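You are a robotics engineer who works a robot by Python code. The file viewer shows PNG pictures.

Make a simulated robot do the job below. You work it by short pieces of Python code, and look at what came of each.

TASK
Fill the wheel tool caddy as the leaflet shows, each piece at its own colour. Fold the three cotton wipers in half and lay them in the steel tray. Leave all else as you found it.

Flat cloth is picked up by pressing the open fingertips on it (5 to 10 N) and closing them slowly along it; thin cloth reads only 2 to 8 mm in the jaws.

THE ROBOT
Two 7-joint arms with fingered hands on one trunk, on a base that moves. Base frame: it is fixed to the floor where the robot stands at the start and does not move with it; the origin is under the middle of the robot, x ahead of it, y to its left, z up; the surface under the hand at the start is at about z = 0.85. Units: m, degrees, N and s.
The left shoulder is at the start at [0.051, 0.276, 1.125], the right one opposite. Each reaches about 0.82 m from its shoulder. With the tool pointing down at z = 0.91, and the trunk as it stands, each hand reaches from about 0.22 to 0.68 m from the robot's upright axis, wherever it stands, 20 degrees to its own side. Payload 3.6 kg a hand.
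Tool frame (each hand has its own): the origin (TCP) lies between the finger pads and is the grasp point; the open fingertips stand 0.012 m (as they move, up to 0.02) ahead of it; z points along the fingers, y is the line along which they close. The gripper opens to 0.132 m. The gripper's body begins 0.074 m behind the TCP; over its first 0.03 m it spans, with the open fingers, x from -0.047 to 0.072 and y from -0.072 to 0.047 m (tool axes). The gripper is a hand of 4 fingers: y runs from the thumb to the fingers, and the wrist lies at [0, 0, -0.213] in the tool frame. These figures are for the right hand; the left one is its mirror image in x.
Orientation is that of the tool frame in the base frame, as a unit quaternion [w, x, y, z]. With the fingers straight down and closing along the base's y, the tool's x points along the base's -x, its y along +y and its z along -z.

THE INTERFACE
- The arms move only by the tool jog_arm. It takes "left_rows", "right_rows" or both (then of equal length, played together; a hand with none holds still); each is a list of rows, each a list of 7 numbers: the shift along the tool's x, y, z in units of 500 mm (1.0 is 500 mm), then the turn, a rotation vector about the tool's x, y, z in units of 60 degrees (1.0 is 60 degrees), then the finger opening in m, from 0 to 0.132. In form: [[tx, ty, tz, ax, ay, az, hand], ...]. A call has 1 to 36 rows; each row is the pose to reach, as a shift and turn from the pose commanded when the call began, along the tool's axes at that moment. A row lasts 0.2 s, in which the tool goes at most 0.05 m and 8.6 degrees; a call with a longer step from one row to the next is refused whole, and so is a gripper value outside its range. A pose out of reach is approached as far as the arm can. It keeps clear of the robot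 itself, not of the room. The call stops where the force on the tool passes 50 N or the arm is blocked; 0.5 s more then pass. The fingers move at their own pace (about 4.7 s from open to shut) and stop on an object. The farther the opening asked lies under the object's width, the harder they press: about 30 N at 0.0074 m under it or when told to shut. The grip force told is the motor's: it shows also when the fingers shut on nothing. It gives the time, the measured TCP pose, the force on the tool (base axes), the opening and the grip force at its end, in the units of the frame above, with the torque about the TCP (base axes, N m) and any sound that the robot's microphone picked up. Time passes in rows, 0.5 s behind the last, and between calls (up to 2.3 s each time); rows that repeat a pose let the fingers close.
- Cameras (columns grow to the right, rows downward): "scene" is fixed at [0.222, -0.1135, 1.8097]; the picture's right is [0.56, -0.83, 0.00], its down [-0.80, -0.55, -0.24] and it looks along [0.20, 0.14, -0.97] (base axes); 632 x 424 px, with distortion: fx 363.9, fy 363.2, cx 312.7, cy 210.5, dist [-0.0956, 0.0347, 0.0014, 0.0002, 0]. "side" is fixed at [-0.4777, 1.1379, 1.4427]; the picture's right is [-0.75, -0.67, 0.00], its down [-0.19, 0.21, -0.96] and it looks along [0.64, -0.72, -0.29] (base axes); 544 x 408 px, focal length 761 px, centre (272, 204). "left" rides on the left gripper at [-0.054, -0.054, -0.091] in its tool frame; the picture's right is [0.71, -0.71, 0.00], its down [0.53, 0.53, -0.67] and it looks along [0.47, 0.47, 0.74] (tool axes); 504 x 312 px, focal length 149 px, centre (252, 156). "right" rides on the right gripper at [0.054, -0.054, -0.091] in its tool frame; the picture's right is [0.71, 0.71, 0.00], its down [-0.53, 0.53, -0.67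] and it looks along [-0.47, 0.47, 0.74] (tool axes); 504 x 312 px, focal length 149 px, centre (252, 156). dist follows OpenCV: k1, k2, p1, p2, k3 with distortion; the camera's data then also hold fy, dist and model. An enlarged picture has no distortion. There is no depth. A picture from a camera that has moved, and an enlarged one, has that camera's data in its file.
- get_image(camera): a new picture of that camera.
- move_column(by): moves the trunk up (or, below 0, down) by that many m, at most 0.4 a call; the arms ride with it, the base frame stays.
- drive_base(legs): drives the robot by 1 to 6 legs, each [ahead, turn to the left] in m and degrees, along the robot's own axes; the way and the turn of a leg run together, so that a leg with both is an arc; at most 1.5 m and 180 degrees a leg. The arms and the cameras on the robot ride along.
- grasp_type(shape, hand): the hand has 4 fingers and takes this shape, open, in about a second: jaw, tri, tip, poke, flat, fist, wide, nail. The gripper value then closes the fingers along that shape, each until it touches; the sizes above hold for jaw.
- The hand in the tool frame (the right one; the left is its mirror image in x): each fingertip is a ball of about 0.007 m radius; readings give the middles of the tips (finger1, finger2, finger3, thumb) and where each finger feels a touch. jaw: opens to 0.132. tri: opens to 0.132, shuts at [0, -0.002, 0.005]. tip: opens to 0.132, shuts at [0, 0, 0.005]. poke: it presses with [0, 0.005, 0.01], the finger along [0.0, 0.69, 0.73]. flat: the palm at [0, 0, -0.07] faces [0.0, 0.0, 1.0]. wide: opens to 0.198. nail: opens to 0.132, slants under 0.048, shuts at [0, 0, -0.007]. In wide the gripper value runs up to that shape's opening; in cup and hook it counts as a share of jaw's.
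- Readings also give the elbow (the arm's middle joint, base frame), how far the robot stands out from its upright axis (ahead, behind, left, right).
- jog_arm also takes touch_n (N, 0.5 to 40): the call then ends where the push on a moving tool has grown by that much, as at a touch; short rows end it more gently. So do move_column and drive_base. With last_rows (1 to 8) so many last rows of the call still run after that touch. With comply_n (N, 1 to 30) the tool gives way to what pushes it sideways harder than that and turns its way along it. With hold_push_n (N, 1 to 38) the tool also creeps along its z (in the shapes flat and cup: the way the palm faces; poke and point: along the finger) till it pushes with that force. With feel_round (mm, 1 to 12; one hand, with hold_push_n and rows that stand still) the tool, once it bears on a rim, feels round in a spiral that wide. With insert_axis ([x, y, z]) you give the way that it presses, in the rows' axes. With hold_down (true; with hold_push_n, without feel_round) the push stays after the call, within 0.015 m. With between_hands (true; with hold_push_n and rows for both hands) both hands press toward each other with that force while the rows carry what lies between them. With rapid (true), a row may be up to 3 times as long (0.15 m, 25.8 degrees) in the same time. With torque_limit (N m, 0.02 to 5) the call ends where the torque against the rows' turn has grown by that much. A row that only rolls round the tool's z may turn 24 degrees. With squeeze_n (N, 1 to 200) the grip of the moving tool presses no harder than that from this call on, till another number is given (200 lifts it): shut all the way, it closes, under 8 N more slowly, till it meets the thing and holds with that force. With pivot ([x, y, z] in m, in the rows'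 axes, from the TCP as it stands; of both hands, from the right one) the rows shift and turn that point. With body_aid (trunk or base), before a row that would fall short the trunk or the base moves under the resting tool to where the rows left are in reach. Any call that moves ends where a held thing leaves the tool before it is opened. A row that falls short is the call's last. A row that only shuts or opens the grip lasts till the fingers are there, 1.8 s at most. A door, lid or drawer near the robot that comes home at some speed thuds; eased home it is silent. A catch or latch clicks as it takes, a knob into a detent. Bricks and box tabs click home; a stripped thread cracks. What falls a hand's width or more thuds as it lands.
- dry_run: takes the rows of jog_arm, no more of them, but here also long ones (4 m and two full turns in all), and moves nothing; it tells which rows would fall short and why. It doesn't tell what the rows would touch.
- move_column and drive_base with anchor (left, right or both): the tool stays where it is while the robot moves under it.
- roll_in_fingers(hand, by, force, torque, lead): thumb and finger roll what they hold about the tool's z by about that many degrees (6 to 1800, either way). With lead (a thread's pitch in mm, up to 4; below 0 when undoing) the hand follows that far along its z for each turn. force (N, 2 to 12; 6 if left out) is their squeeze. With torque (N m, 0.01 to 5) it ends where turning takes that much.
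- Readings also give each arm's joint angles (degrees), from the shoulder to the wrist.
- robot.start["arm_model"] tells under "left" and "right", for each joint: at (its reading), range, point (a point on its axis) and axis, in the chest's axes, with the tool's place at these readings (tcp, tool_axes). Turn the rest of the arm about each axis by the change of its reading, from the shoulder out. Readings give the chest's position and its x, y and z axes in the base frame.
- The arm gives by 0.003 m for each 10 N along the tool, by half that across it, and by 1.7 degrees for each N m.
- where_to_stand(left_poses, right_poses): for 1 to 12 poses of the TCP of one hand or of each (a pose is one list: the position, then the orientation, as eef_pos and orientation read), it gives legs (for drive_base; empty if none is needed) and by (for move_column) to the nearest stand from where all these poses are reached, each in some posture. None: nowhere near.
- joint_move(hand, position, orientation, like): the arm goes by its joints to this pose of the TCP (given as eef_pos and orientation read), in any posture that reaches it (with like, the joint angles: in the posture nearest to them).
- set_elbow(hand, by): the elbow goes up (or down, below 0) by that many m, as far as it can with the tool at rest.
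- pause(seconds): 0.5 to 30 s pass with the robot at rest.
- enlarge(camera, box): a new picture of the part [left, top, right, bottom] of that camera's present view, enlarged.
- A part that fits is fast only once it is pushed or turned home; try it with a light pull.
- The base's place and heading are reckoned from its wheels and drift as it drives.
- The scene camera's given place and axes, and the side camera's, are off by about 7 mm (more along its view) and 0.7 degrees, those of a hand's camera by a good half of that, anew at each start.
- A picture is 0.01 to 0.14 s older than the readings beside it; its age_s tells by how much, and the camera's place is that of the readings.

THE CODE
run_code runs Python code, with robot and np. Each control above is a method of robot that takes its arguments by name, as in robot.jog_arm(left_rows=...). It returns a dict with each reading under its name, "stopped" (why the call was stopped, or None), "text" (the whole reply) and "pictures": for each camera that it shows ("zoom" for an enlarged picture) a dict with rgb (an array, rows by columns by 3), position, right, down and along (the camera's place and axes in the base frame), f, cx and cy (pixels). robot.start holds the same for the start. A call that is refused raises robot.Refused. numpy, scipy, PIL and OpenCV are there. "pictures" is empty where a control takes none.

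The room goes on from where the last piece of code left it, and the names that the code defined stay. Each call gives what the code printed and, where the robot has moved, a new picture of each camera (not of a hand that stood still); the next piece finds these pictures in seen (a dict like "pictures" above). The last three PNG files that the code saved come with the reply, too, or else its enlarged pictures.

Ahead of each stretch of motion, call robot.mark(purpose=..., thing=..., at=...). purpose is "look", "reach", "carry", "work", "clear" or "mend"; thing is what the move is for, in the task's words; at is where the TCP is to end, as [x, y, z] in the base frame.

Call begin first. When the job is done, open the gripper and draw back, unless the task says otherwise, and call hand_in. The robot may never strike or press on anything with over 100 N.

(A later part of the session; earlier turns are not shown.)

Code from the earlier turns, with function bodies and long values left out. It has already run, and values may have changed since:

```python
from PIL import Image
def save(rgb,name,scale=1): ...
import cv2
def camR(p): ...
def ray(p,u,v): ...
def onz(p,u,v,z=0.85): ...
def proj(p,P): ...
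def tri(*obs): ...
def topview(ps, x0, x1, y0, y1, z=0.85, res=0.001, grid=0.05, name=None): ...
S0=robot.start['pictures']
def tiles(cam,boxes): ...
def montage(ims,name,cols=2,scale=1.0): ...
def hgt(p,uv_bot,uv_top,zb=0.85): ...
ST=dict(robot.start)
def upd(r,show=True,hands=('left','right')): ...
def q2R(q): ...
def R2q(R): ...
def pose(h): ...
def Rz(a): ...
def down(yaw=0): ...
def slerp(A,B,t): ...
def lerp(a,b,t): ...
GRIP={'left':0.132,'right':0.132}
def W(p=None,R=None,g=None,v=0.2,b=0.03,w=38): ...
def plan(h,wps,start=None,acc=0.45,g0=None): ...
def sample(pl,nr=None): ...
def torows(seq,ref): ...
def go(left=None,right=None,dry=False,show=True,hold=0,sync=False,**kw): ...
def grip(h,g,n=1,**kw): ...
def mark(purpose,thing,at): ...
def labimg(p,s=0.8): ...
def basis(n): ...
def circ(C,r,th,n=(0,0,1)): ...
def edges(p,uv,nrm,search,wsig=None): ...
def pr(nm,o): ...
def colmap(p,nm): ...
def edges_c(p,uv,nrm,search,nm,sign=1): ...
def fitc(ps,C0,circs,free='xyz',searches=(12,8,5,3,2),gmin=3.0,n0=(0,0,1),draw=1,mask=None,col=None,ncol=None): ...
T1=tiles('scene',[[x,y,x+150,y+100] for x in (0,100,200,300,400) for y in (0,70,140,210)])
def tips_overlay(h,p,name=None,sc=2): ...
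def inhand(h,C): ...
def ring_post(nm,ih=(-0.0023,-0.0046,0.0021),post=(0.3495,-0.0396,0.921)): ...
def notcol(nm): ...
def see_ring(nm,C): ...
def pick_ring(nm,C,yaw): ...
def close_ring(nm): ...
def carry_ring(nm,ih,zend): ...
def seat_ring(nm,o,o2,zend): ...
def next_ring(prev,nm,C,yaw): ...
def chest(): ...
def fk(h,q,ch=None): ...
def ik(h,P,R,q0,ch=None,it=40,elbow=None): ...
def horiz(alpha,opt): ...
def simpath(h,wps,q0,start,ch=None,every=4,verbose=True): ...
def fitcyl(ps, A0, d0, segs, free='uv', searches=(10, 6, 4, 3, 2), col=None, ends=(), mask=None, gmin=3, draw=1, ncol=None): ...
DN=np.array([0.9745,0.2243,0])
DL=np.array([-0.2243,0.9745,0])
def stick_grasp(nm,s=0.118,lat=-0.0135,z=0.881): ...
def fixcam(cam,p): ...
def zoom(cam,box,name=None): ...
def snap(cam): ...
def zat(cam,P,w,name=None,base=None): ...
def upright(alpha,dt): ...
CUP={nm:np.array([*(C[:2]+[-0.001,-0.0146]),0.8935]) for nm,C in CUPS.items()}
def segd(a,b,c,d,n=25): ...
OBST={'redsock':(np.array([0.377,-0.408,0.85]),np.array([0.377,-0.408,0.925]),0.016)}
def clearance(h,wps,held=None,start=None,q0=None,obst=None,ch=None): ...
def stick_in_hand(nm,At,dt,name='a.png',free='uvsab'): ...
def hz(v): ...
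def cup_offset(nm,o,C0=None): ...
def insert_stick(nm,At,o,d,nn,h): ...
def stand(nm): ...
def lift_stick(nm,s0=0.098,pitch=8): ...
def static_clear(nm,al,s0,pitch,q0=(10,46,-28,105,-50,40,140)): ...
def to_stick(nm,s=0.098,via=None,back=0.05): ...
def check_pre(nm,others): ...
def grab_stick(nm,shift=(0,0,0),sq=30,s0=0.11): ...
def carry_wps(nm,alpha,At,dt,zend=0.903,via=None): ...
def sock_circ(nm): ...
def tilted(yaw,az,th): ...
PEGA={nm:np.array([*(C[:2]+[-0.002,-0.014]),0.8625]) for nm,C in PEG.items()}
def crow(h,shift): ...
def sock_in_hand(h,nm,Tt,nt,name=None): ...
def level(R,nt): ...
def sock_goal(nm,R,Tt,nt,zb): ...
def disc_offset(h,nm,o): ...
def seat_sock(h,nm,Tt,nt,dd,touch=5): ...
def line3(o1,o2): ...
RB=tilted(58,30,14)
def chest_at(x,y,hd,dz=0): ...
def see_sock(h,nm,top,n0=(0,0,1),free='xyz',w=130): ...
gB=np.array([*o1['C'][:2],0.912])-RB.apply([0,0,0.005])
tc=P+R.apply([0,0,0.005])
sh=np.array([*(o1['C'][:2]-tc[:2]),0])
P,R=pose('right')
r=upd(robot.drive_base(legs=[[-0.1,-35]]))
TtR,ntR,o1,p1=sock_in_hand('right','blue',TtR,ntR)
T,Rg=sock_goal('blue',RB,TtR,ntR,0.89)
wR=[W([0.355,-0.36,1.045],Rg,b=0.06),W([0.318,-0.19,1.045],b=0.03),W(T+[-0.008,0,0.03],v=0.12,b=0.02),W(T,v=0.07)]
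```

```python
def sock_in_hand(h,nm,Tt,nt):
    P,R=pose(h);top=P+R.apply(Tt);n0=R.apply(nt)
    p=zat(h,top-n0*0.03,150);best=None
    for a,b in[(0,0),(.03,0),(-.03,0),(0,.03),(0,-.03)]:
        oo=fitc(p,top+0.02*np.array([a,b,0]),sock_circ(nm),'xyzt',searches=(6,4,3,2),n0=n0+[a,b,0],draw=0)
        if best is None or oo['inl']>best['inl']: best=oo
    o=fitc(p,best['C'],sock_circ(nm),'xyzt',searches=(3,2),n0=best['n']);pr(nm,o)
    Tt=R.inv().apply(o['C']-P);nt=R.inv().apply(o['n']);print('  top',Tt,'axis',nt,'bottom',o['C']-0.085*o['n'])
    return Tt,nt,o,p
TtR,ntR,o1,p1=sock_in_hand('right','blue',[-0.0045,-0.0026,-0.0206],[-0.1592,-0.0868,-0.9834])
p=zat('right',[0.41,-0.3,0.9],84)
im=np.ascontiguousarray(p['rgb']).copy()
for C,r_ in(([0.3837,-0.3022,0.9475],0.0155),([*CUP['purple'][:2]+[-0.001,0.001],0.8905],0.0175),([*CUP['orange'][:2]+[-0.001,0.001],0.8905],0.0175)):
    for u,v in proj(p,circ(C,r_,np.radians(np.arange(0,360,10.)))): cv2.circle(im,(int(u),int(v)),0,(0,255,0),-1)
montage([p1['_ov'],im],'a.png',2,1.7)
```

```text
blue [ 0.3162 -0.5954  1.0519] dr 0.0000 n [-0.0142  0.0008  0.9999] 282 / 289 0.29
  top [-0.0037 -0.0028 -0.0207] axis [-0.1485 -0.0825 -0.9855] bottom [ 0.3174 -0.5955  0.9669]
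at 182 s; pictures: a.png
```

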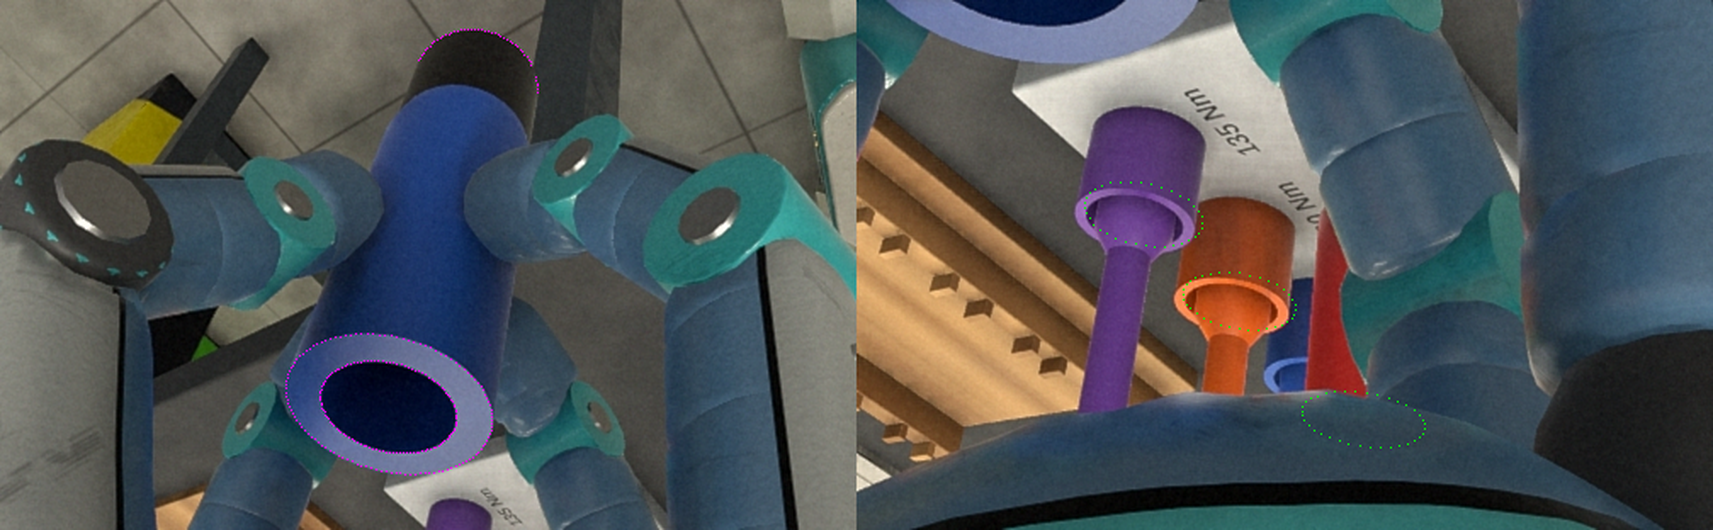

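```python
PEGA['blue'][:2]+=[0.001,0.001]
T,Rg=sock_goal('blue',RB,TtR,ntR,0.89)
wR=[W([0.35,-0.36,1.045],Rg,b=0.06),W([0.318,-0.185,1.045],b=0.03),W(T+[-0.008,0,0.03],v=0.12,b=0.02),W(T,v=0.07)]
r=go(right=wR);print(r['right_joint angles'],r['right_elbow'])
TtR,ntR,o1,p1=sock_in_hand('right','blue',TtR,ntR)
dd,p3=disc_offset('right','blue',o1)
montage([p1['_ov'],p3['_ov']],'a.png',2,1.7)
pd=zat('side',PEGA['blue']+[0,0.018,0.03],90,'b.png',S0['side'])
```

```text
t=186.3 stopped=None
 right p=[ 0.3469 -0.1493  0.9541] q=[ 0.088 -0.483  0.871 -0.001] F=[0.4, -0.1, -1.5] T=[0.01, 0.08, 0.02] w=0.0297 g=14.9
 extra {'right_touch': [[0.0146, -0.0002, 0.0043], [0.0007, 0.0122, 0.0036], [-0.0121, 0.0005, 0.0031], [-0.0002, -0.0134, 0.0038]], "right joints allow a turn about the tool's z of": [70.0, -300.0]}
[56.0, 43.7, -58.5, 123.7, -116.6, 94.7, 116.7] [0.2649, -0.4491, 1.123]
blue [ 0.3474 -0.1486  0.9759] dr 0.0000 n [-0.0239  0.0041  0.9997] 285 / 290 0.14
  top [-0.0041 -0.002  -0.0213] axis [-0.1434 -0.0644 -0.9876] bottom [ 0.3494 -0.149   0.8909]
disc [ 0.3501 -0.1508  0.8625] dr 0.0000 n [0. 0. 1.] 48 / 48 0.08
bottom [ 0.3493 -0.149   0.8909] dr 0.0000 n [0. 0. 1.] 52 / 52 0.09
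offset [ 0.0008 -0.0018 -0.0284]
at 186 s; pictures: scene, right, side, a.png, b.png
```

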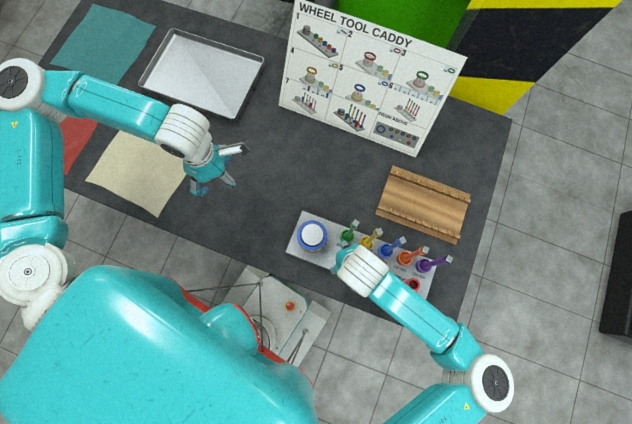

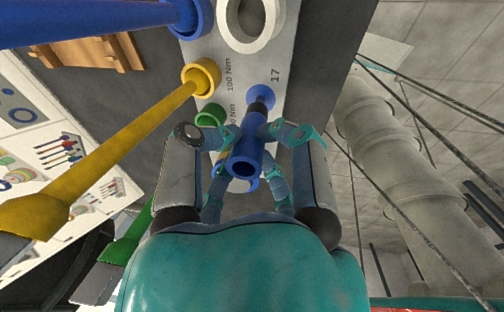

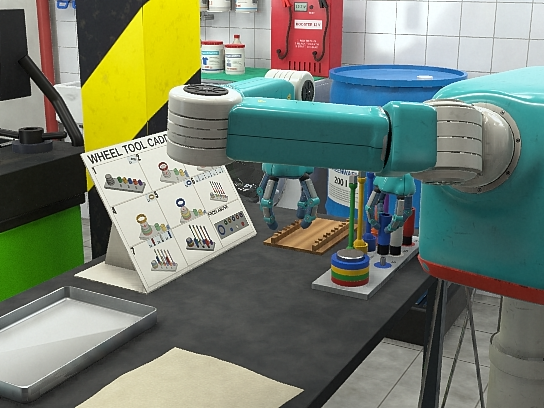

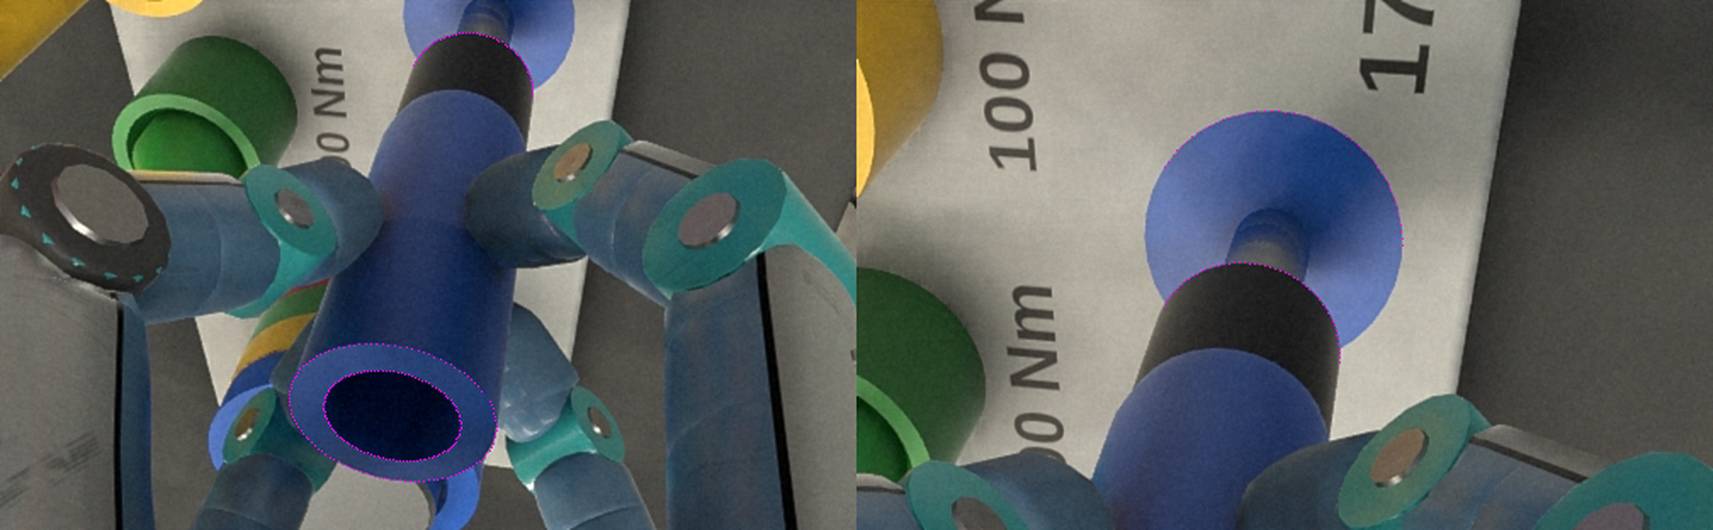

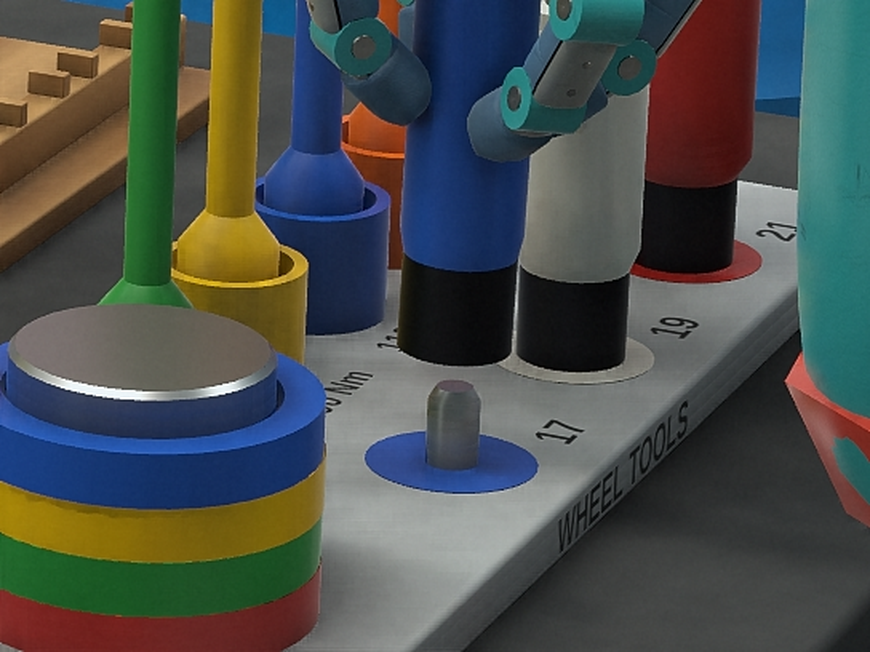

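```python
r=seat_sock('right','blue',TtR,ntR,dd+[0.0002,0.0002,0])
pd=zat('side',PEGA['blue']+[0,0.018,0.03],90,'b.png',S0['side'])
T2=tiles('scene',[[x,y,x+120,y+80] for x in (0,80,160) for y in (0,55,110,165)])
topview(T1+T2,0.0,0.8,0.3,1.15,res=0.0008,name='c.png');
```

```text
t=188.5 stopped=stopped in row 8 (right hand): the force on the tool changed by as much as was asked; the commanded pose now lies on the row's line, as far along as the tool got
 right p=[ 0.3491 -0.1511  0.9263] q=[ 0.077 -0.484  0.872  0.008] F=[0.5, -0.6, -0.9] T=[0.02, 0.06, 0.01] w=0.0292 g=14.9
 extra {'right_touch': [[0.0144, -0.0005, 0.0032], [-0.0004, 0.0129, 0.0036], [-0.0131, 0.0, 0.0027], [0.0003, -0.0138, 0.0023]], "right joints allow a turn about the tool's z of": [70.0, -300.0], 'stopped in row 8 (right hand)': "the force on the tool changed by as much as was asked; the commanded pose now lies on the row's line, as far along as the tool got"}
bottom z 0.86305922903902
at 188 s; pictures: scene, right, side, a.png, b.png, c.png
```

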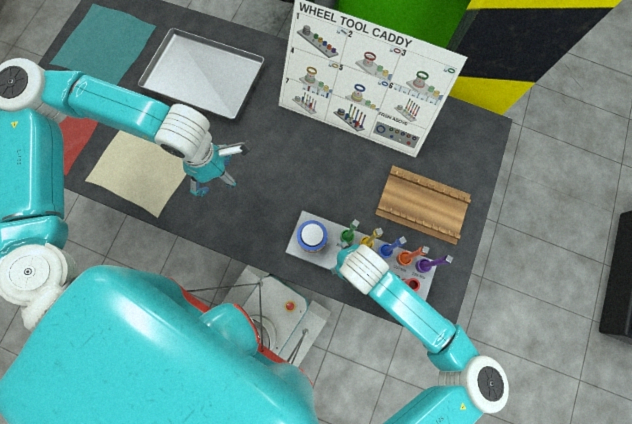

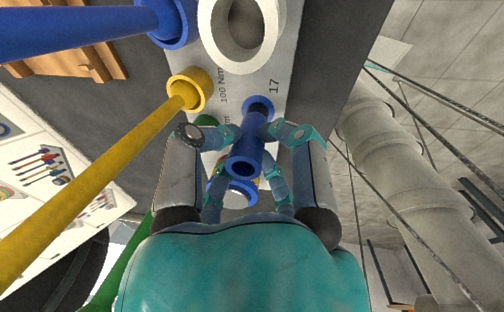

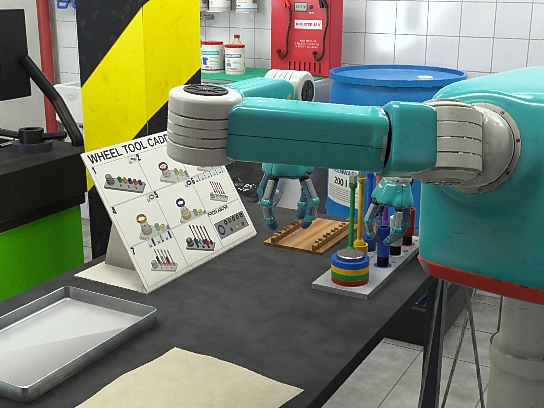

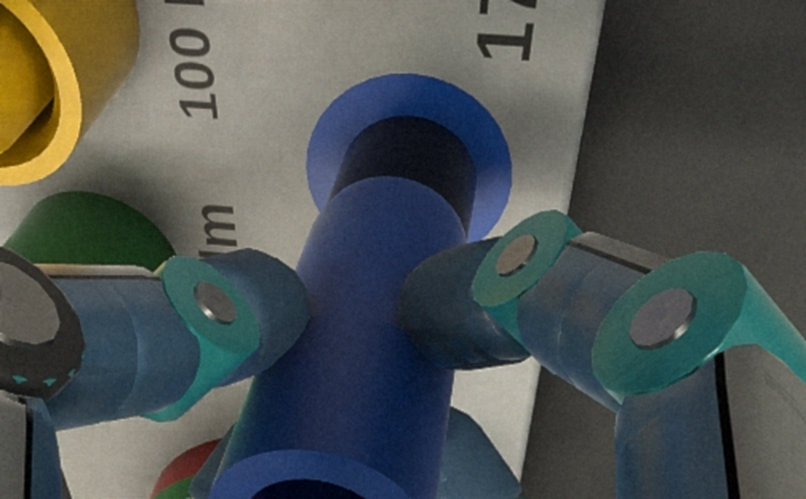

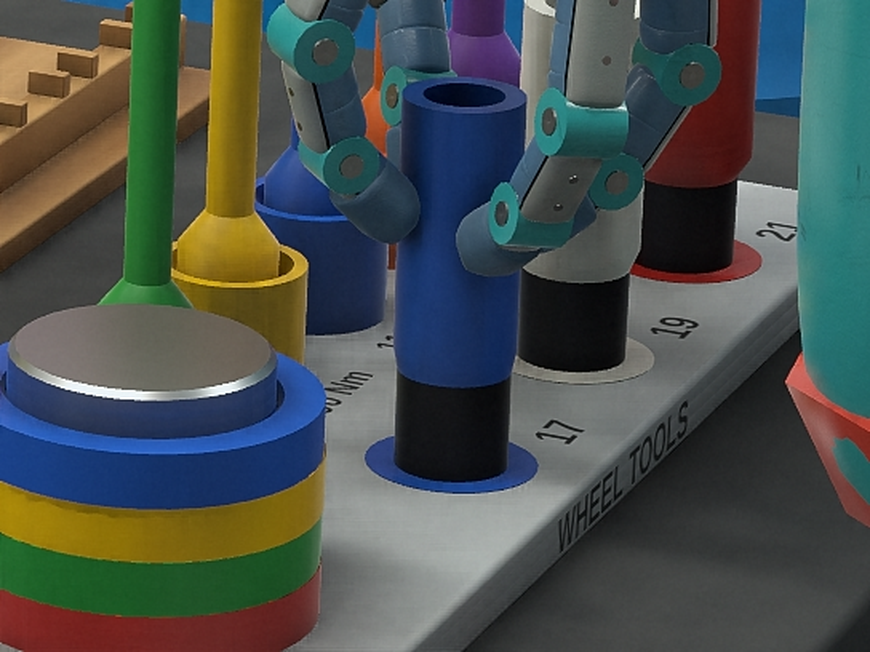

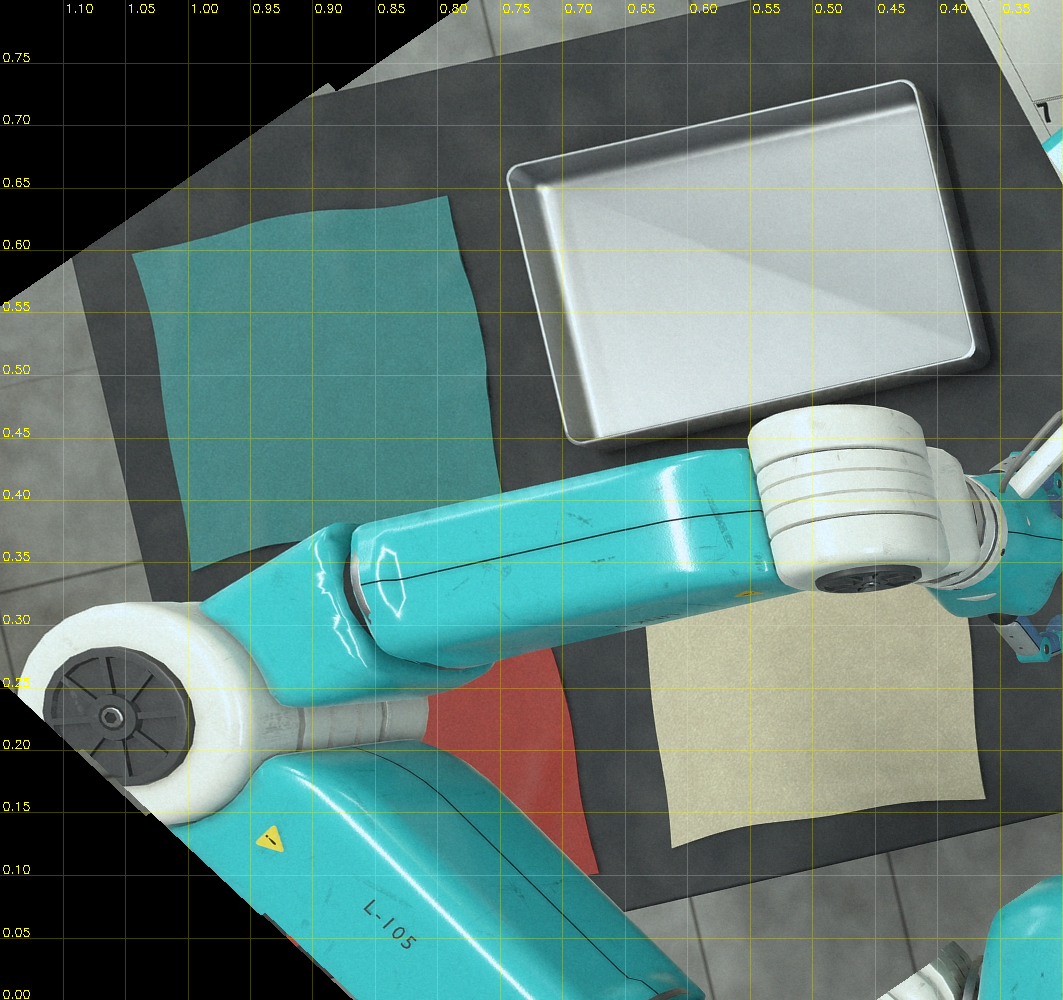

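```python
def rob():
    x,y,h=ST['robot x, y, heading'];return np.array([x,y,0.]),h
def rw(p): b,h=rob();return b+Rz(h).apply(p)
b0,h0=rob()
P,R=pose('right');GRIP['right']=0.044
tR=rw([0.33,-0.17,1.10]);tL=rw([0.33,0.17,1.10])
wR=[W(P+[-0.003,0,0.05],g=0.044,v=0.1,b=0.015),W(P+[-0.035,-0.01,0.11],v=0.15,b=0.04),W(tR,down(h0+90),0.06)]
wL=[W(tL,down(h0+90),0.06)]
OBST['blueS']=(np.array([0.35,-0.151,0.87]),np.array([0.35,-0.151,0.935]),0.014)
clearance('right',wR[1:],start=(wR[0]['p'],R))
rr=go(right=wR,left=wL,dry=True,sync=True)
if 'every row is in reach' in rr['text']:
    mark('clear','blue socket',tR)
    grip('right',0.044)
    r=go(right=wR,left=wL,sync=True);print(r['right_elbow'],r['left_elbow'],r['right_joint angles'],r['left_joint angles'])
    zat('side',[0.39,-0.15,0.93],170,'a.png',S0['side']);
```

```text
8 rows; held zmin 9.000 {'green': (0.022, 'p2', 0), 'yellow': (0.022, 'f3', 0), 'blue': (0.039, 'f3', 0), 'orange': (0.07, 'cam', 0), 'purple': (0.104, 'cam', 0), 'redS': (0.117, 'f3', 0), 'leafR': (0.358, 'f3', 0), 'rings': (0.087, 'f2', 0), 'whiteS': (0.05, 'f3', 0), 'blueS': (0.029, 'f3', 0)} q end [ 71.  48. -45. 127. -83. 110.  92.] elbow [ 0.2881 -0.45    1.2107]
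14 rows: every row is in reach
left fingertips at the last pose, as now bent (base frame): [[0.293, 0.197, 1.094], [0.258, 0.16, 1.093], [0.295, 0.124, 1.094], [0.331, 0.161, 1.094]]
right fingertips at the last pose, as now bent (base frame): [[0.302, -0.197, 1.095], [0.285, -0.179, 1.095], [0.301, -0.162, 1.096], [0.319, -0.178, 1.096]]
t=189.7 stopped=None
 right p=[ 0.3495 -0.1501  0.9258] q=[ 0.077 -0.484  0.872  0.008] F=[0.3, -0.4, 0.1] T=[0.06, 0.06, 0.01] w=0.0441 g=0.1
 extra {'left_mean force': [-0.34, -0.12, 0.03], 'right_mean force': [0.24, -0.51, 0.35], "right joints allow a turn about the tool's z of": [70.0, -300.0]}
t=193.7 stopped=None
 left p=[0.2936 0.1607 1.0996] q=[ 0.001  0.715 -0.699  0.001] F=[-0.6, 0.2, -0.2] T=[-0.03, -0.08, 0.0] w=0.0594 g=0.0
 right p=[ 0.3004 -0.18    1.1   ] q=[-0.001  0.716 -0.698  0.001] F=[0.3, -0.1, 0.4] T=[0.02, 0.05, 0.02] w=0.0614 g=0.1
 extra {"left joints allow a turn about the tool's z of": [260.0, -90.0], "right joints allow a turn about the tool's z of": [80.0, -260.0]}
[0.2802, -0.4641, 1.2622] [0.245, 0.4459, 1.3052] [79.9, 55.1, -55.9, 128.4, -79.4, 99.4, 90.6] [88.6, 60.3, -66.9, 128.6, -76.4, 90.5, 87.4]
at 194 s; pictures: scene, right, left, side, a.png
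```

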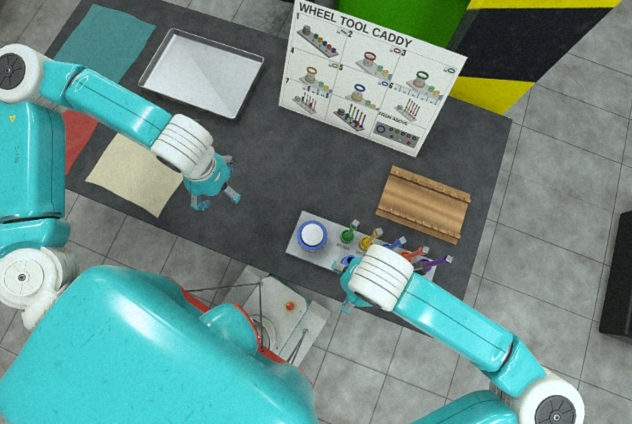

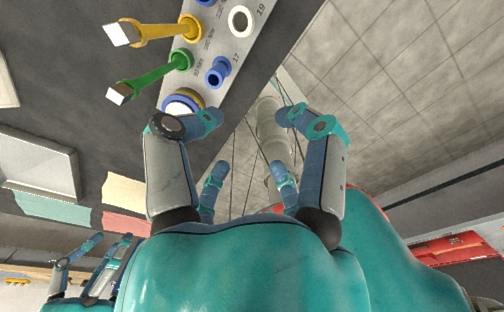

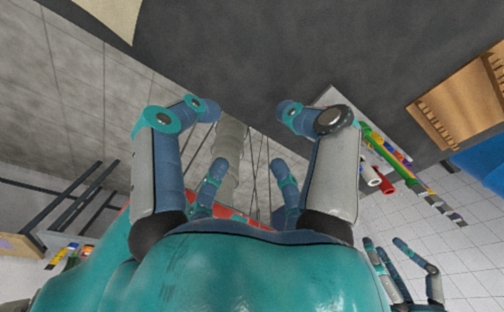

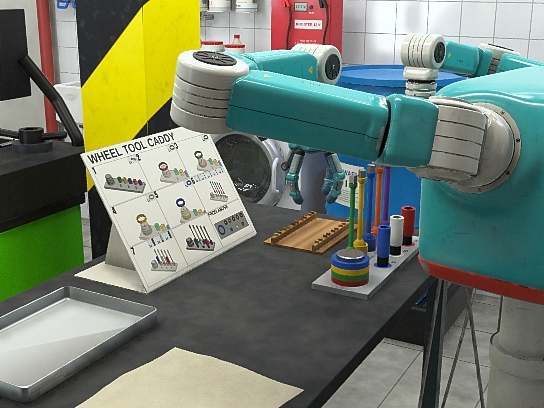

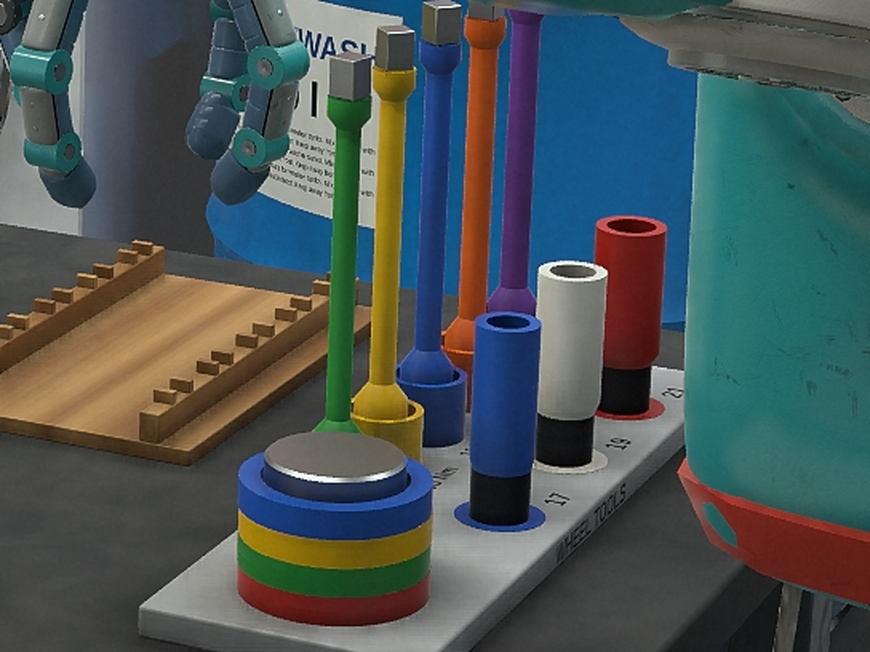

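```python
def nl(p): p=np.array([p[0],p[1],0.]);return np.array([p@DN,p@DL])
def wp(n,l,z=0.): return DN*n+DL*l+np.array([0,0,z])
HN=np.degrees(np.arctan2(DN[1],DN[0]))
b0,h0=rob();tg=wp(-0.005,0.40);d=tg-b0;hd=np.degrees(np.arctan2(d[1],d[0]));print(nl(b0),hd,np.linalg.norm(d))
mark('reach','cream cotton wiper',wp(0.365,0.415,0.865))
r=upd(robot.drive_base(legs=[[0,float(hd-h0)],[float(np.linalg.norm(d)),0],[0,float(HN-hd)]]))
print(r['robot x, y, heading'],nl(rob()[0]))
```

```text
[-0.0351 -0.0099] 98.76042392036737 0.410972985631051
t=204.9 stopped=None
 left p=[0.233  0.6191 1.0996] q=[ 0.001  0.749 -0.663  0.   ] F=[-0.7, -0.5, 0.1] T=[0.06, -0.1, -0.02] w=0.0594 g=0.1
 right p=[0.2729 0.2814 1.0996] q=[-0.001  0.75  -0.661 -0.001] F=[0.4, -0.4, 0.3] T=[0.05, 0.06, 0.0] w=0.0614 g=0.0
[-0.0734, 0.4101, 7.1] [0.0205 0.4161]
at 205 s; pictures: scene, right, left, side
```

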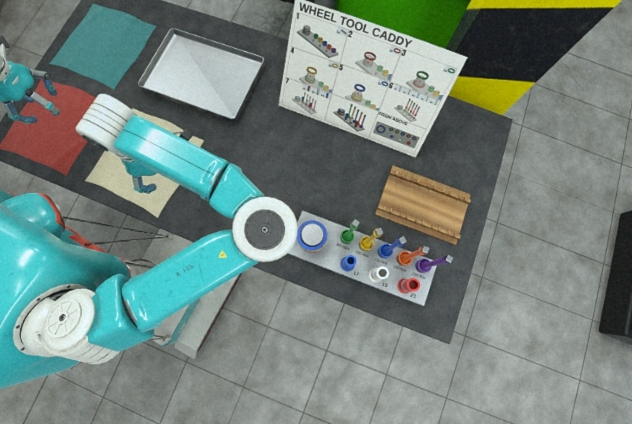

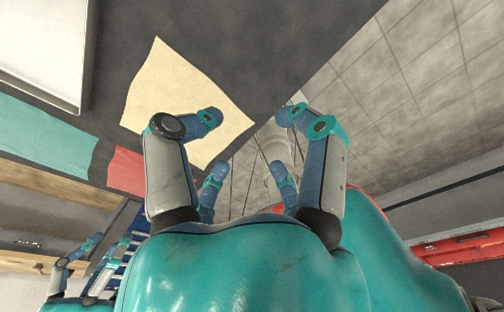

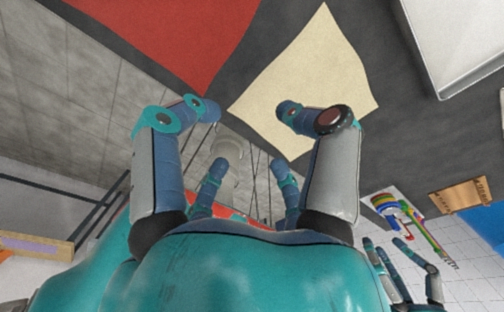

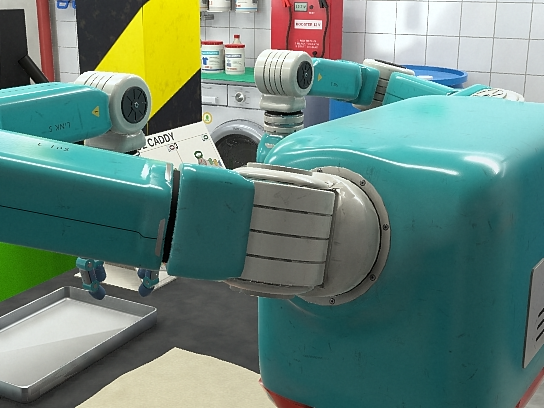

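```python
pl=snap('left');pr=snap('right');ps=robot.get_image(camera='scene')['pictures']['scene'];pd=robot.get_image(camera='side')['pictures']['side']
montage([pl['rgb'],pr['rgb']],'a.png',2,1.6)
montage([ps['rgb']],'b.png',1,2.0)
montage([pd['rgb']],'c.png',1,2.0)
```

```text
at 205 s; pictures: a.png, b.png, c.png
```

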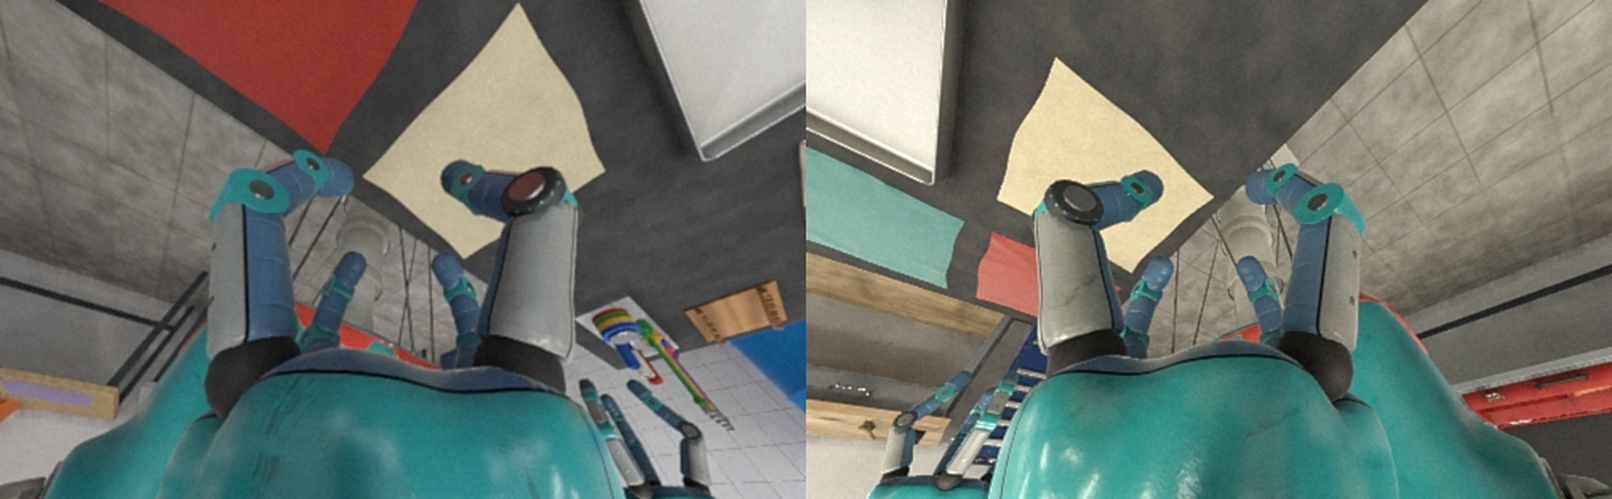

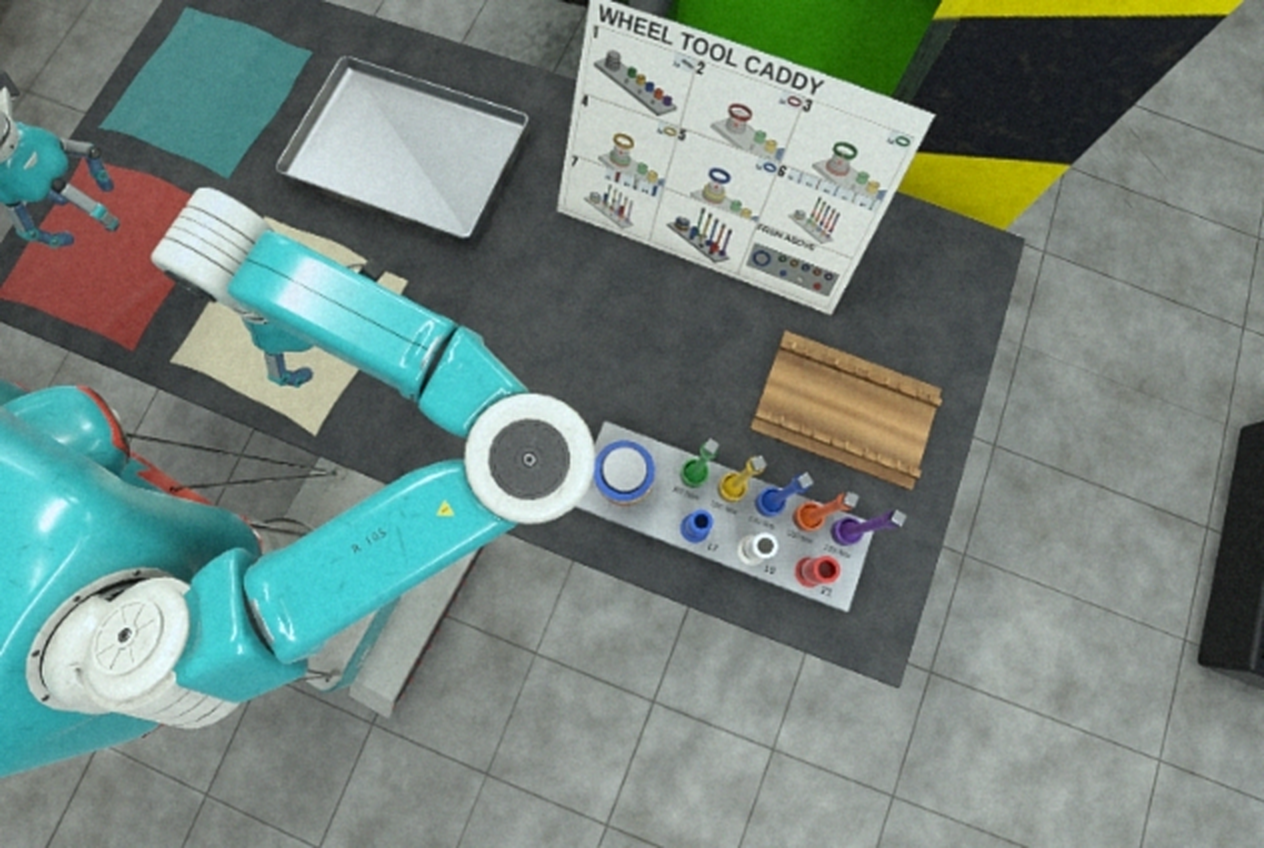

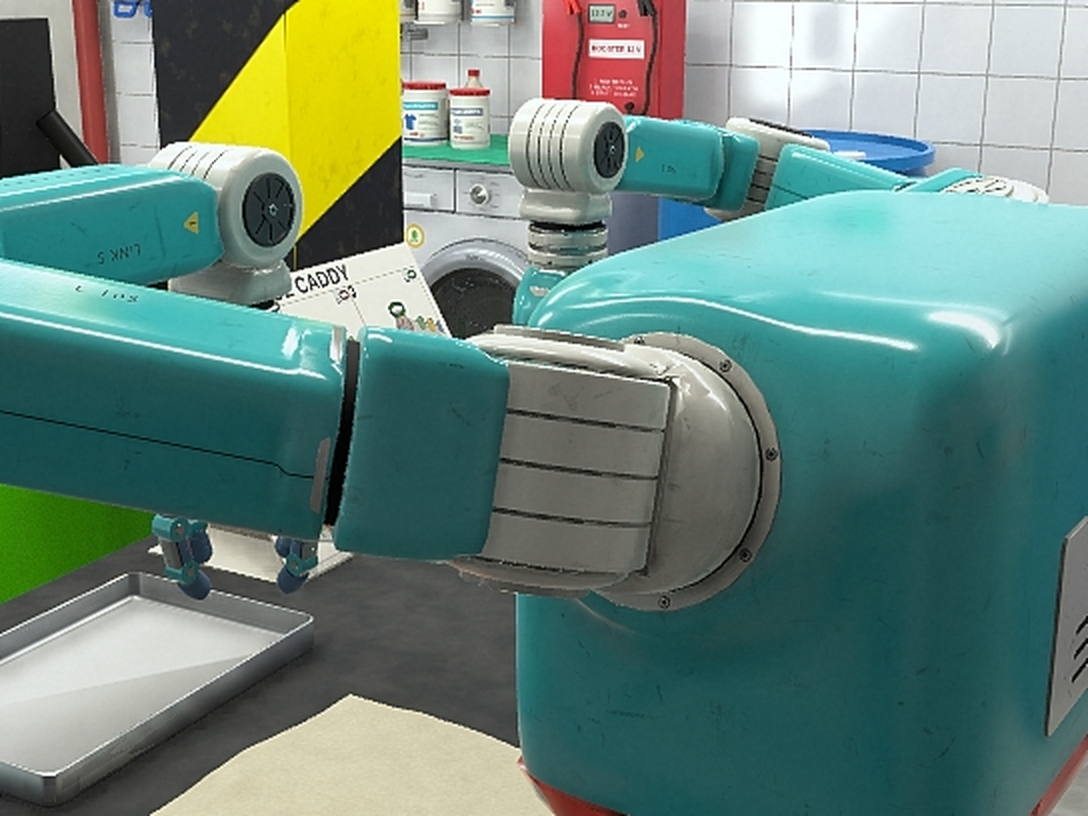

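```python
def big(cam):
    # high-res tiles of a hand camera
    out=[]
    for (x0,y0) in [(0,0),(168,0),(336,0),(0,104),(168,104),(336,104)]:
        out.append(zoom(cam,[x0,y0,x0+168,y0+104]))
    return out
def tv_nl(ps,n0,n1,l0,l1,z=0.852,res=0.001,grid=0.05,name=None,off=(0,0,0)):
    if isinstance(ps,dict): ps=[ps]
    ns=np.arange(n1,n0,-res); ls=np.arange(l1,l0,-res)
    N,L=np.meshgrid(ns,ls,indexing='ij'); P=N[...,None]*DN+L[...,None]*DL+np.array([0,0,z])+np.array(off)
    out=np.zeros(N.shape+(3,),np.uint8)
    for p in ps:
        uv=proj(p,P).astype(np.float32)
        im=cv2.remap(np.ascontiguousarray(p['rgb']).astype(np.uint8),uv[...,0],uv[...,1],cv2.INTER_CUBIC,borderMode=cv2.BORDER_REPLICATE)
        h,w=p['rgb'].shape[:2]
        m=(uv[...,0]>-1)&(uv[...,0]<w)&(uv[...,1]>-1)&(uv[...,1]<h)&(((P-p['position'])@camR(p))[...,2]>0)
        out[m]=im[m]
    if grid:
        ov=out.copy()
        for gx in np.arange(np.ceil(n0/grid)*grid,n1,grid):
            r_=int(round((n1-gx)/res)); cv2.line(ov,(0,r_),(out.shape[1],r_),(255,255,0),1)
        for gy in np.arange(np.ceil(l0/grid)*grid,l1,grid):
            c_=int(round((l1-gy)/res)); cv2.line(ov,(c_,0),(c_,out.shape[0]),(255,255,0),1)
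        out=cv2.addWeighted(out,0.75,ov,0.25,0)
        for gx in np.arange(np.ceil(n0/grid)*grid,n1,grid):
            r_=int(round((n1-gx)/res)); cv2.putText(out,'%.2f'%gx,(2,r_-2),0,0.4,(255,255,0),1)
        for gy in np.arange(np.ceil(l0/grid)*grid,l1,grid):
            c_=int(round((l1-gy)/res)); cv2.putText(out,'%.2f'%gy,(c_+2,12),0,0.4,(255,255,0),1)
    if name: Image.fromarray(out).save(name)
    return out
BL=big('left');BR=big('right')
tv_nl(BL,0.1,0.9,0.0,1.0,name='a.png');tv_nl(BR,0.1,0.9,0.0,1.0,name='b.png')
tv_nl(S0['scene'],0.1,0.9,0.0,1.0,name='c.png',off=(0.004,0.019,0))
```

```text
at 205 s; pictures: a.png, b.png, c.png
```

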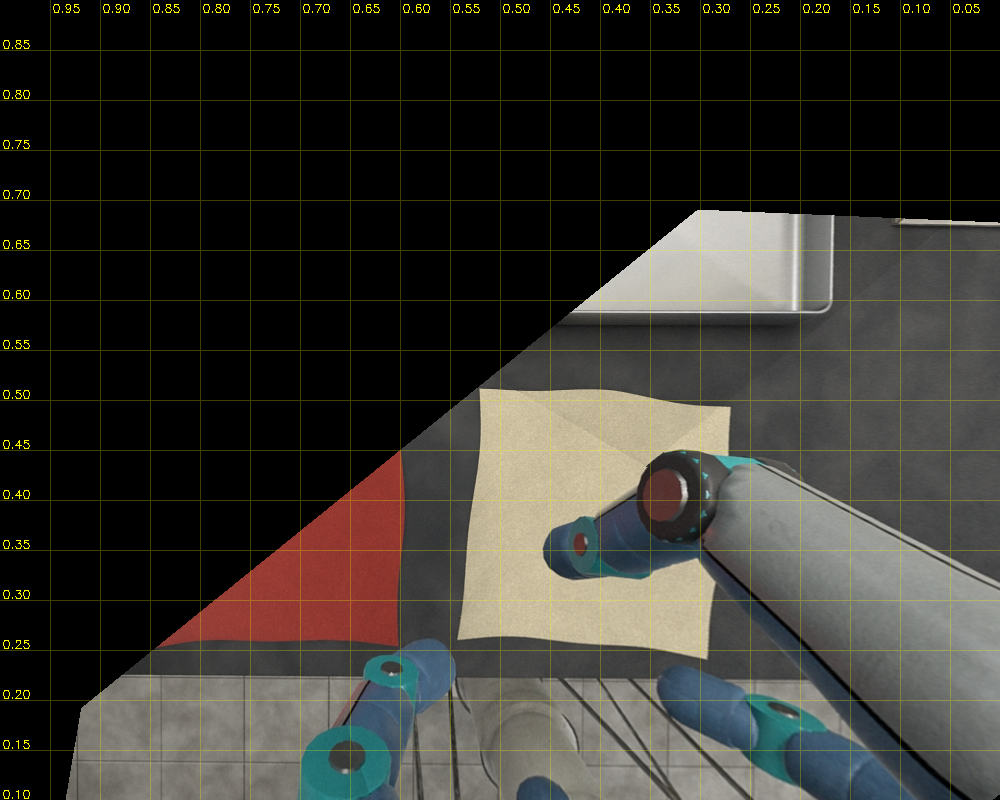

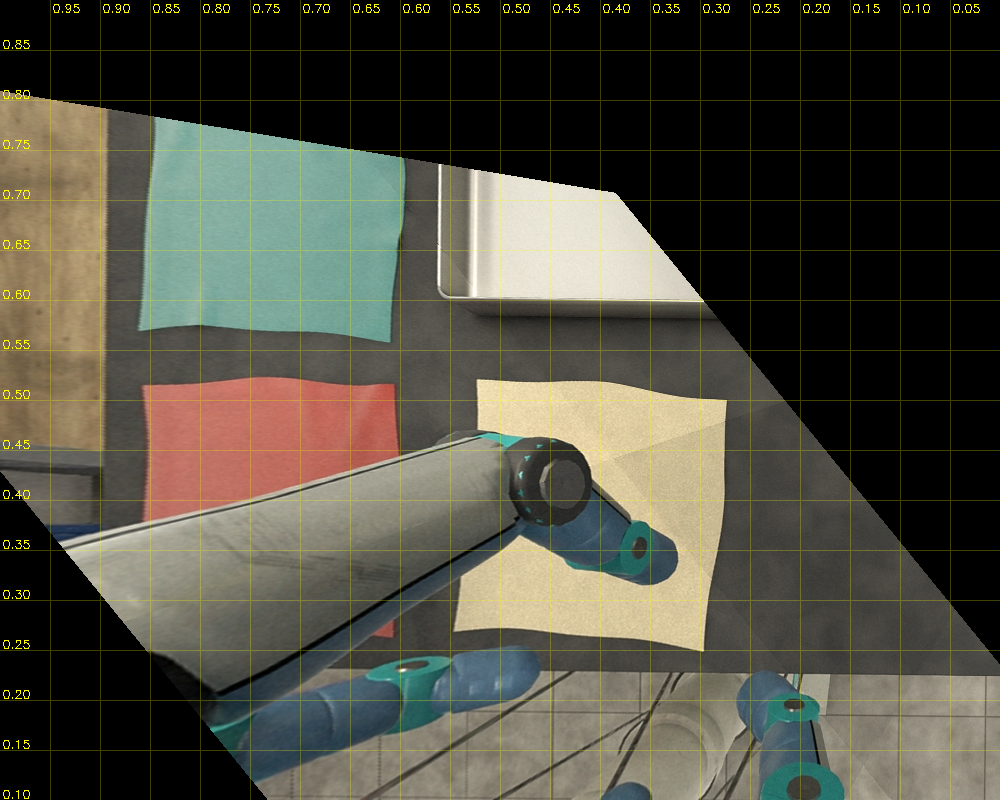

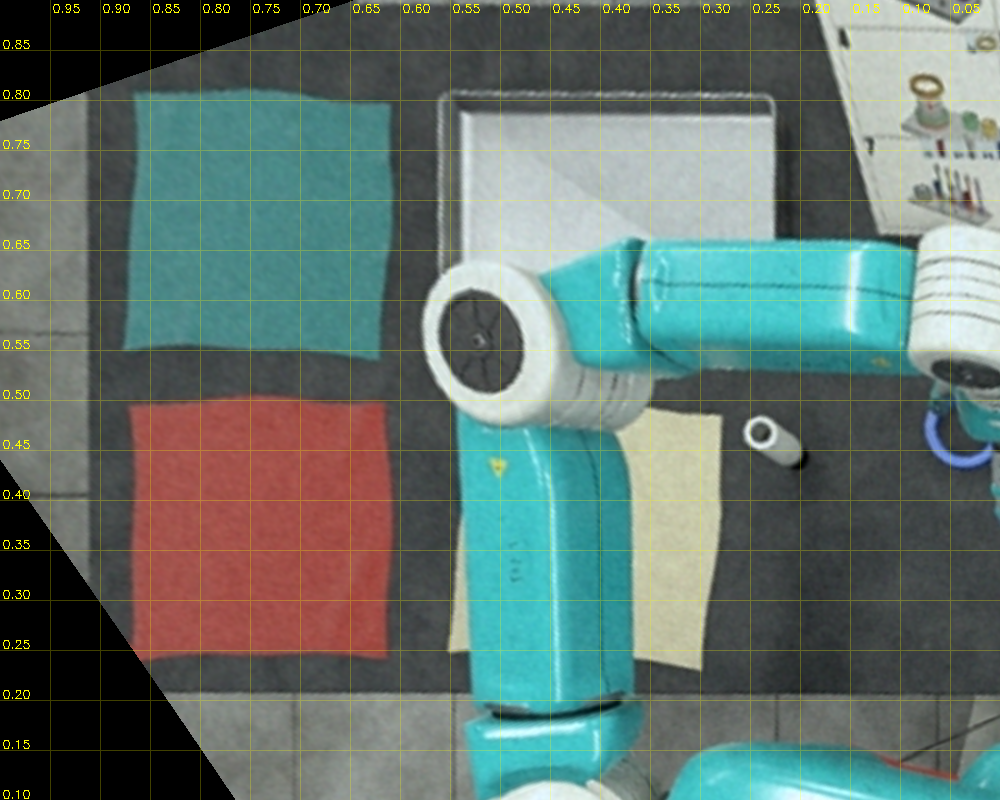

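```python
mark('reach','cream cotton wiper',wp(0.39,0.515,0.865))
upd(robot.drive_base(legs=[[0.043,3.0]]))
print(ST['robot x, y, heading'],nl(rob()[0]))
for h in('left','right'):
    upd(robot.grasp_type(shape='tip',hand=h),True,(h,)); GRIP[h]=0.132
    print(ST[h+'_fingertips'])
print(ST['text'])
```

```text
t=206.4 stopped=None
 left p=[0.2633 0.6386 1.1   ] q=[ 0.001  0.767 -0.642  0.001] F=[-0.5, 0.1, 0.1] T=[-0.03, -0.06, 0.0] w=0.0594 g=0.1
 right p=[0.3222 0.3035 1.1   ] q=[-0.001  0.768 -0.641 -0.001] F=[0.6, 0.0, 0.2] T=[-0.01, 0.08, 0.01] w=0.0614 g=0.0
[-0.0311, 0.4091, 10.1] [0.0615 0.4056]
t=207.3 stopped=None
 left p=[0.2642 0.6386 1.0997] q=[ 0.001  0.766 -0.643  0.001] F=[-0.6, -0.1, 0.2] T=[-0.01, -0.08, 0.0] w=0.1316 g=0.0
[[-0.0913, 0.0006, -0.0053], [0.0002, 0.0716, 0.0061], [0.0918, -0.0006, -0.0053], [-0.0003, -0.0729, 0.006]]
t=208.2 stopped=None
 right p=[0.3231 0.3033 1.0995] q=[-0.001  0.768 -0.641 -0.001] F=[0.2, 0.0, 0.0] T=[0.0, 0.04, 0.0] w=0.1260 g=0.1
[[0.0923, 0.0, -0.0065], [-0.0004, 0.0708, 0.0054], [-0.0933, -0.0001, -0.0063], [-0.0004, -0.0718, 0.0046]]
t: 208.2
left_eef_pos: [0.2637, 0.6393, 1.0995]
left_orientation: [0.001, 0.767, -0.642, 0.0]
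left_contact_force: [-0.2, -0.2, 0.3]
left_wrist_torque: [0.02, -0.02, -0.01]
left_width: 0.1318
left_grasp_force: 0.0
left_shape: tip
left_fingertips: [[-0.0962, 0.0003, -0.009], [0.0002, 0.0721, 0.0048], [0.093, -0.0001, -0.0066], [0.0001, -0.0729, 0.0056]]
left_joint angles: [88.6, 60.2, -66.9, 128.8, -76.4, 90.5, 87.7]
left_elbow: [0.1729, 0.9141, 1.304]
right_eef_pos: [0.3231, 0.3033, 1.0995]
right_orientation: [-0.001, 0.768, -0.641, -0.001]
right_contact_force: [0.2, 0.0, 0.0]
right_wrist_torque: [0.0, 0.04, 0.0]
right_width: 0.126
right_grasp_force: 0.1
right_shape: tip
right_fingertips: [[0.0923, 0.0, -0.0065], [-0.0004, 0.0708, 0.0054], [-0.0933, -0.0001, -0.0063], [-0.0004, -0.0718, 0.0046]]
right_joint angles: [79.8, 55.2, -55.9, 128.4, -79.4, 99.4, 90.5]
right_elbow: [0.346, 0.0187, 1.2611]
trunk travel left (down, up): [-0.502, 0.174]
robot x, y, heading: [-0.0311, 0.4092, 10.1]
stands out: [0.41, 0.26, 0.52, 0.52]
chest position: [-0.0274, 0.4112, 1.225]
chest axes: [[0.9841, 0.177, -0.0107], [-0.177, 0.9842, 0.0], [0.0106, 0.0019, 0.9999]]
at 208 s; pictures: scene, right, left, side
```

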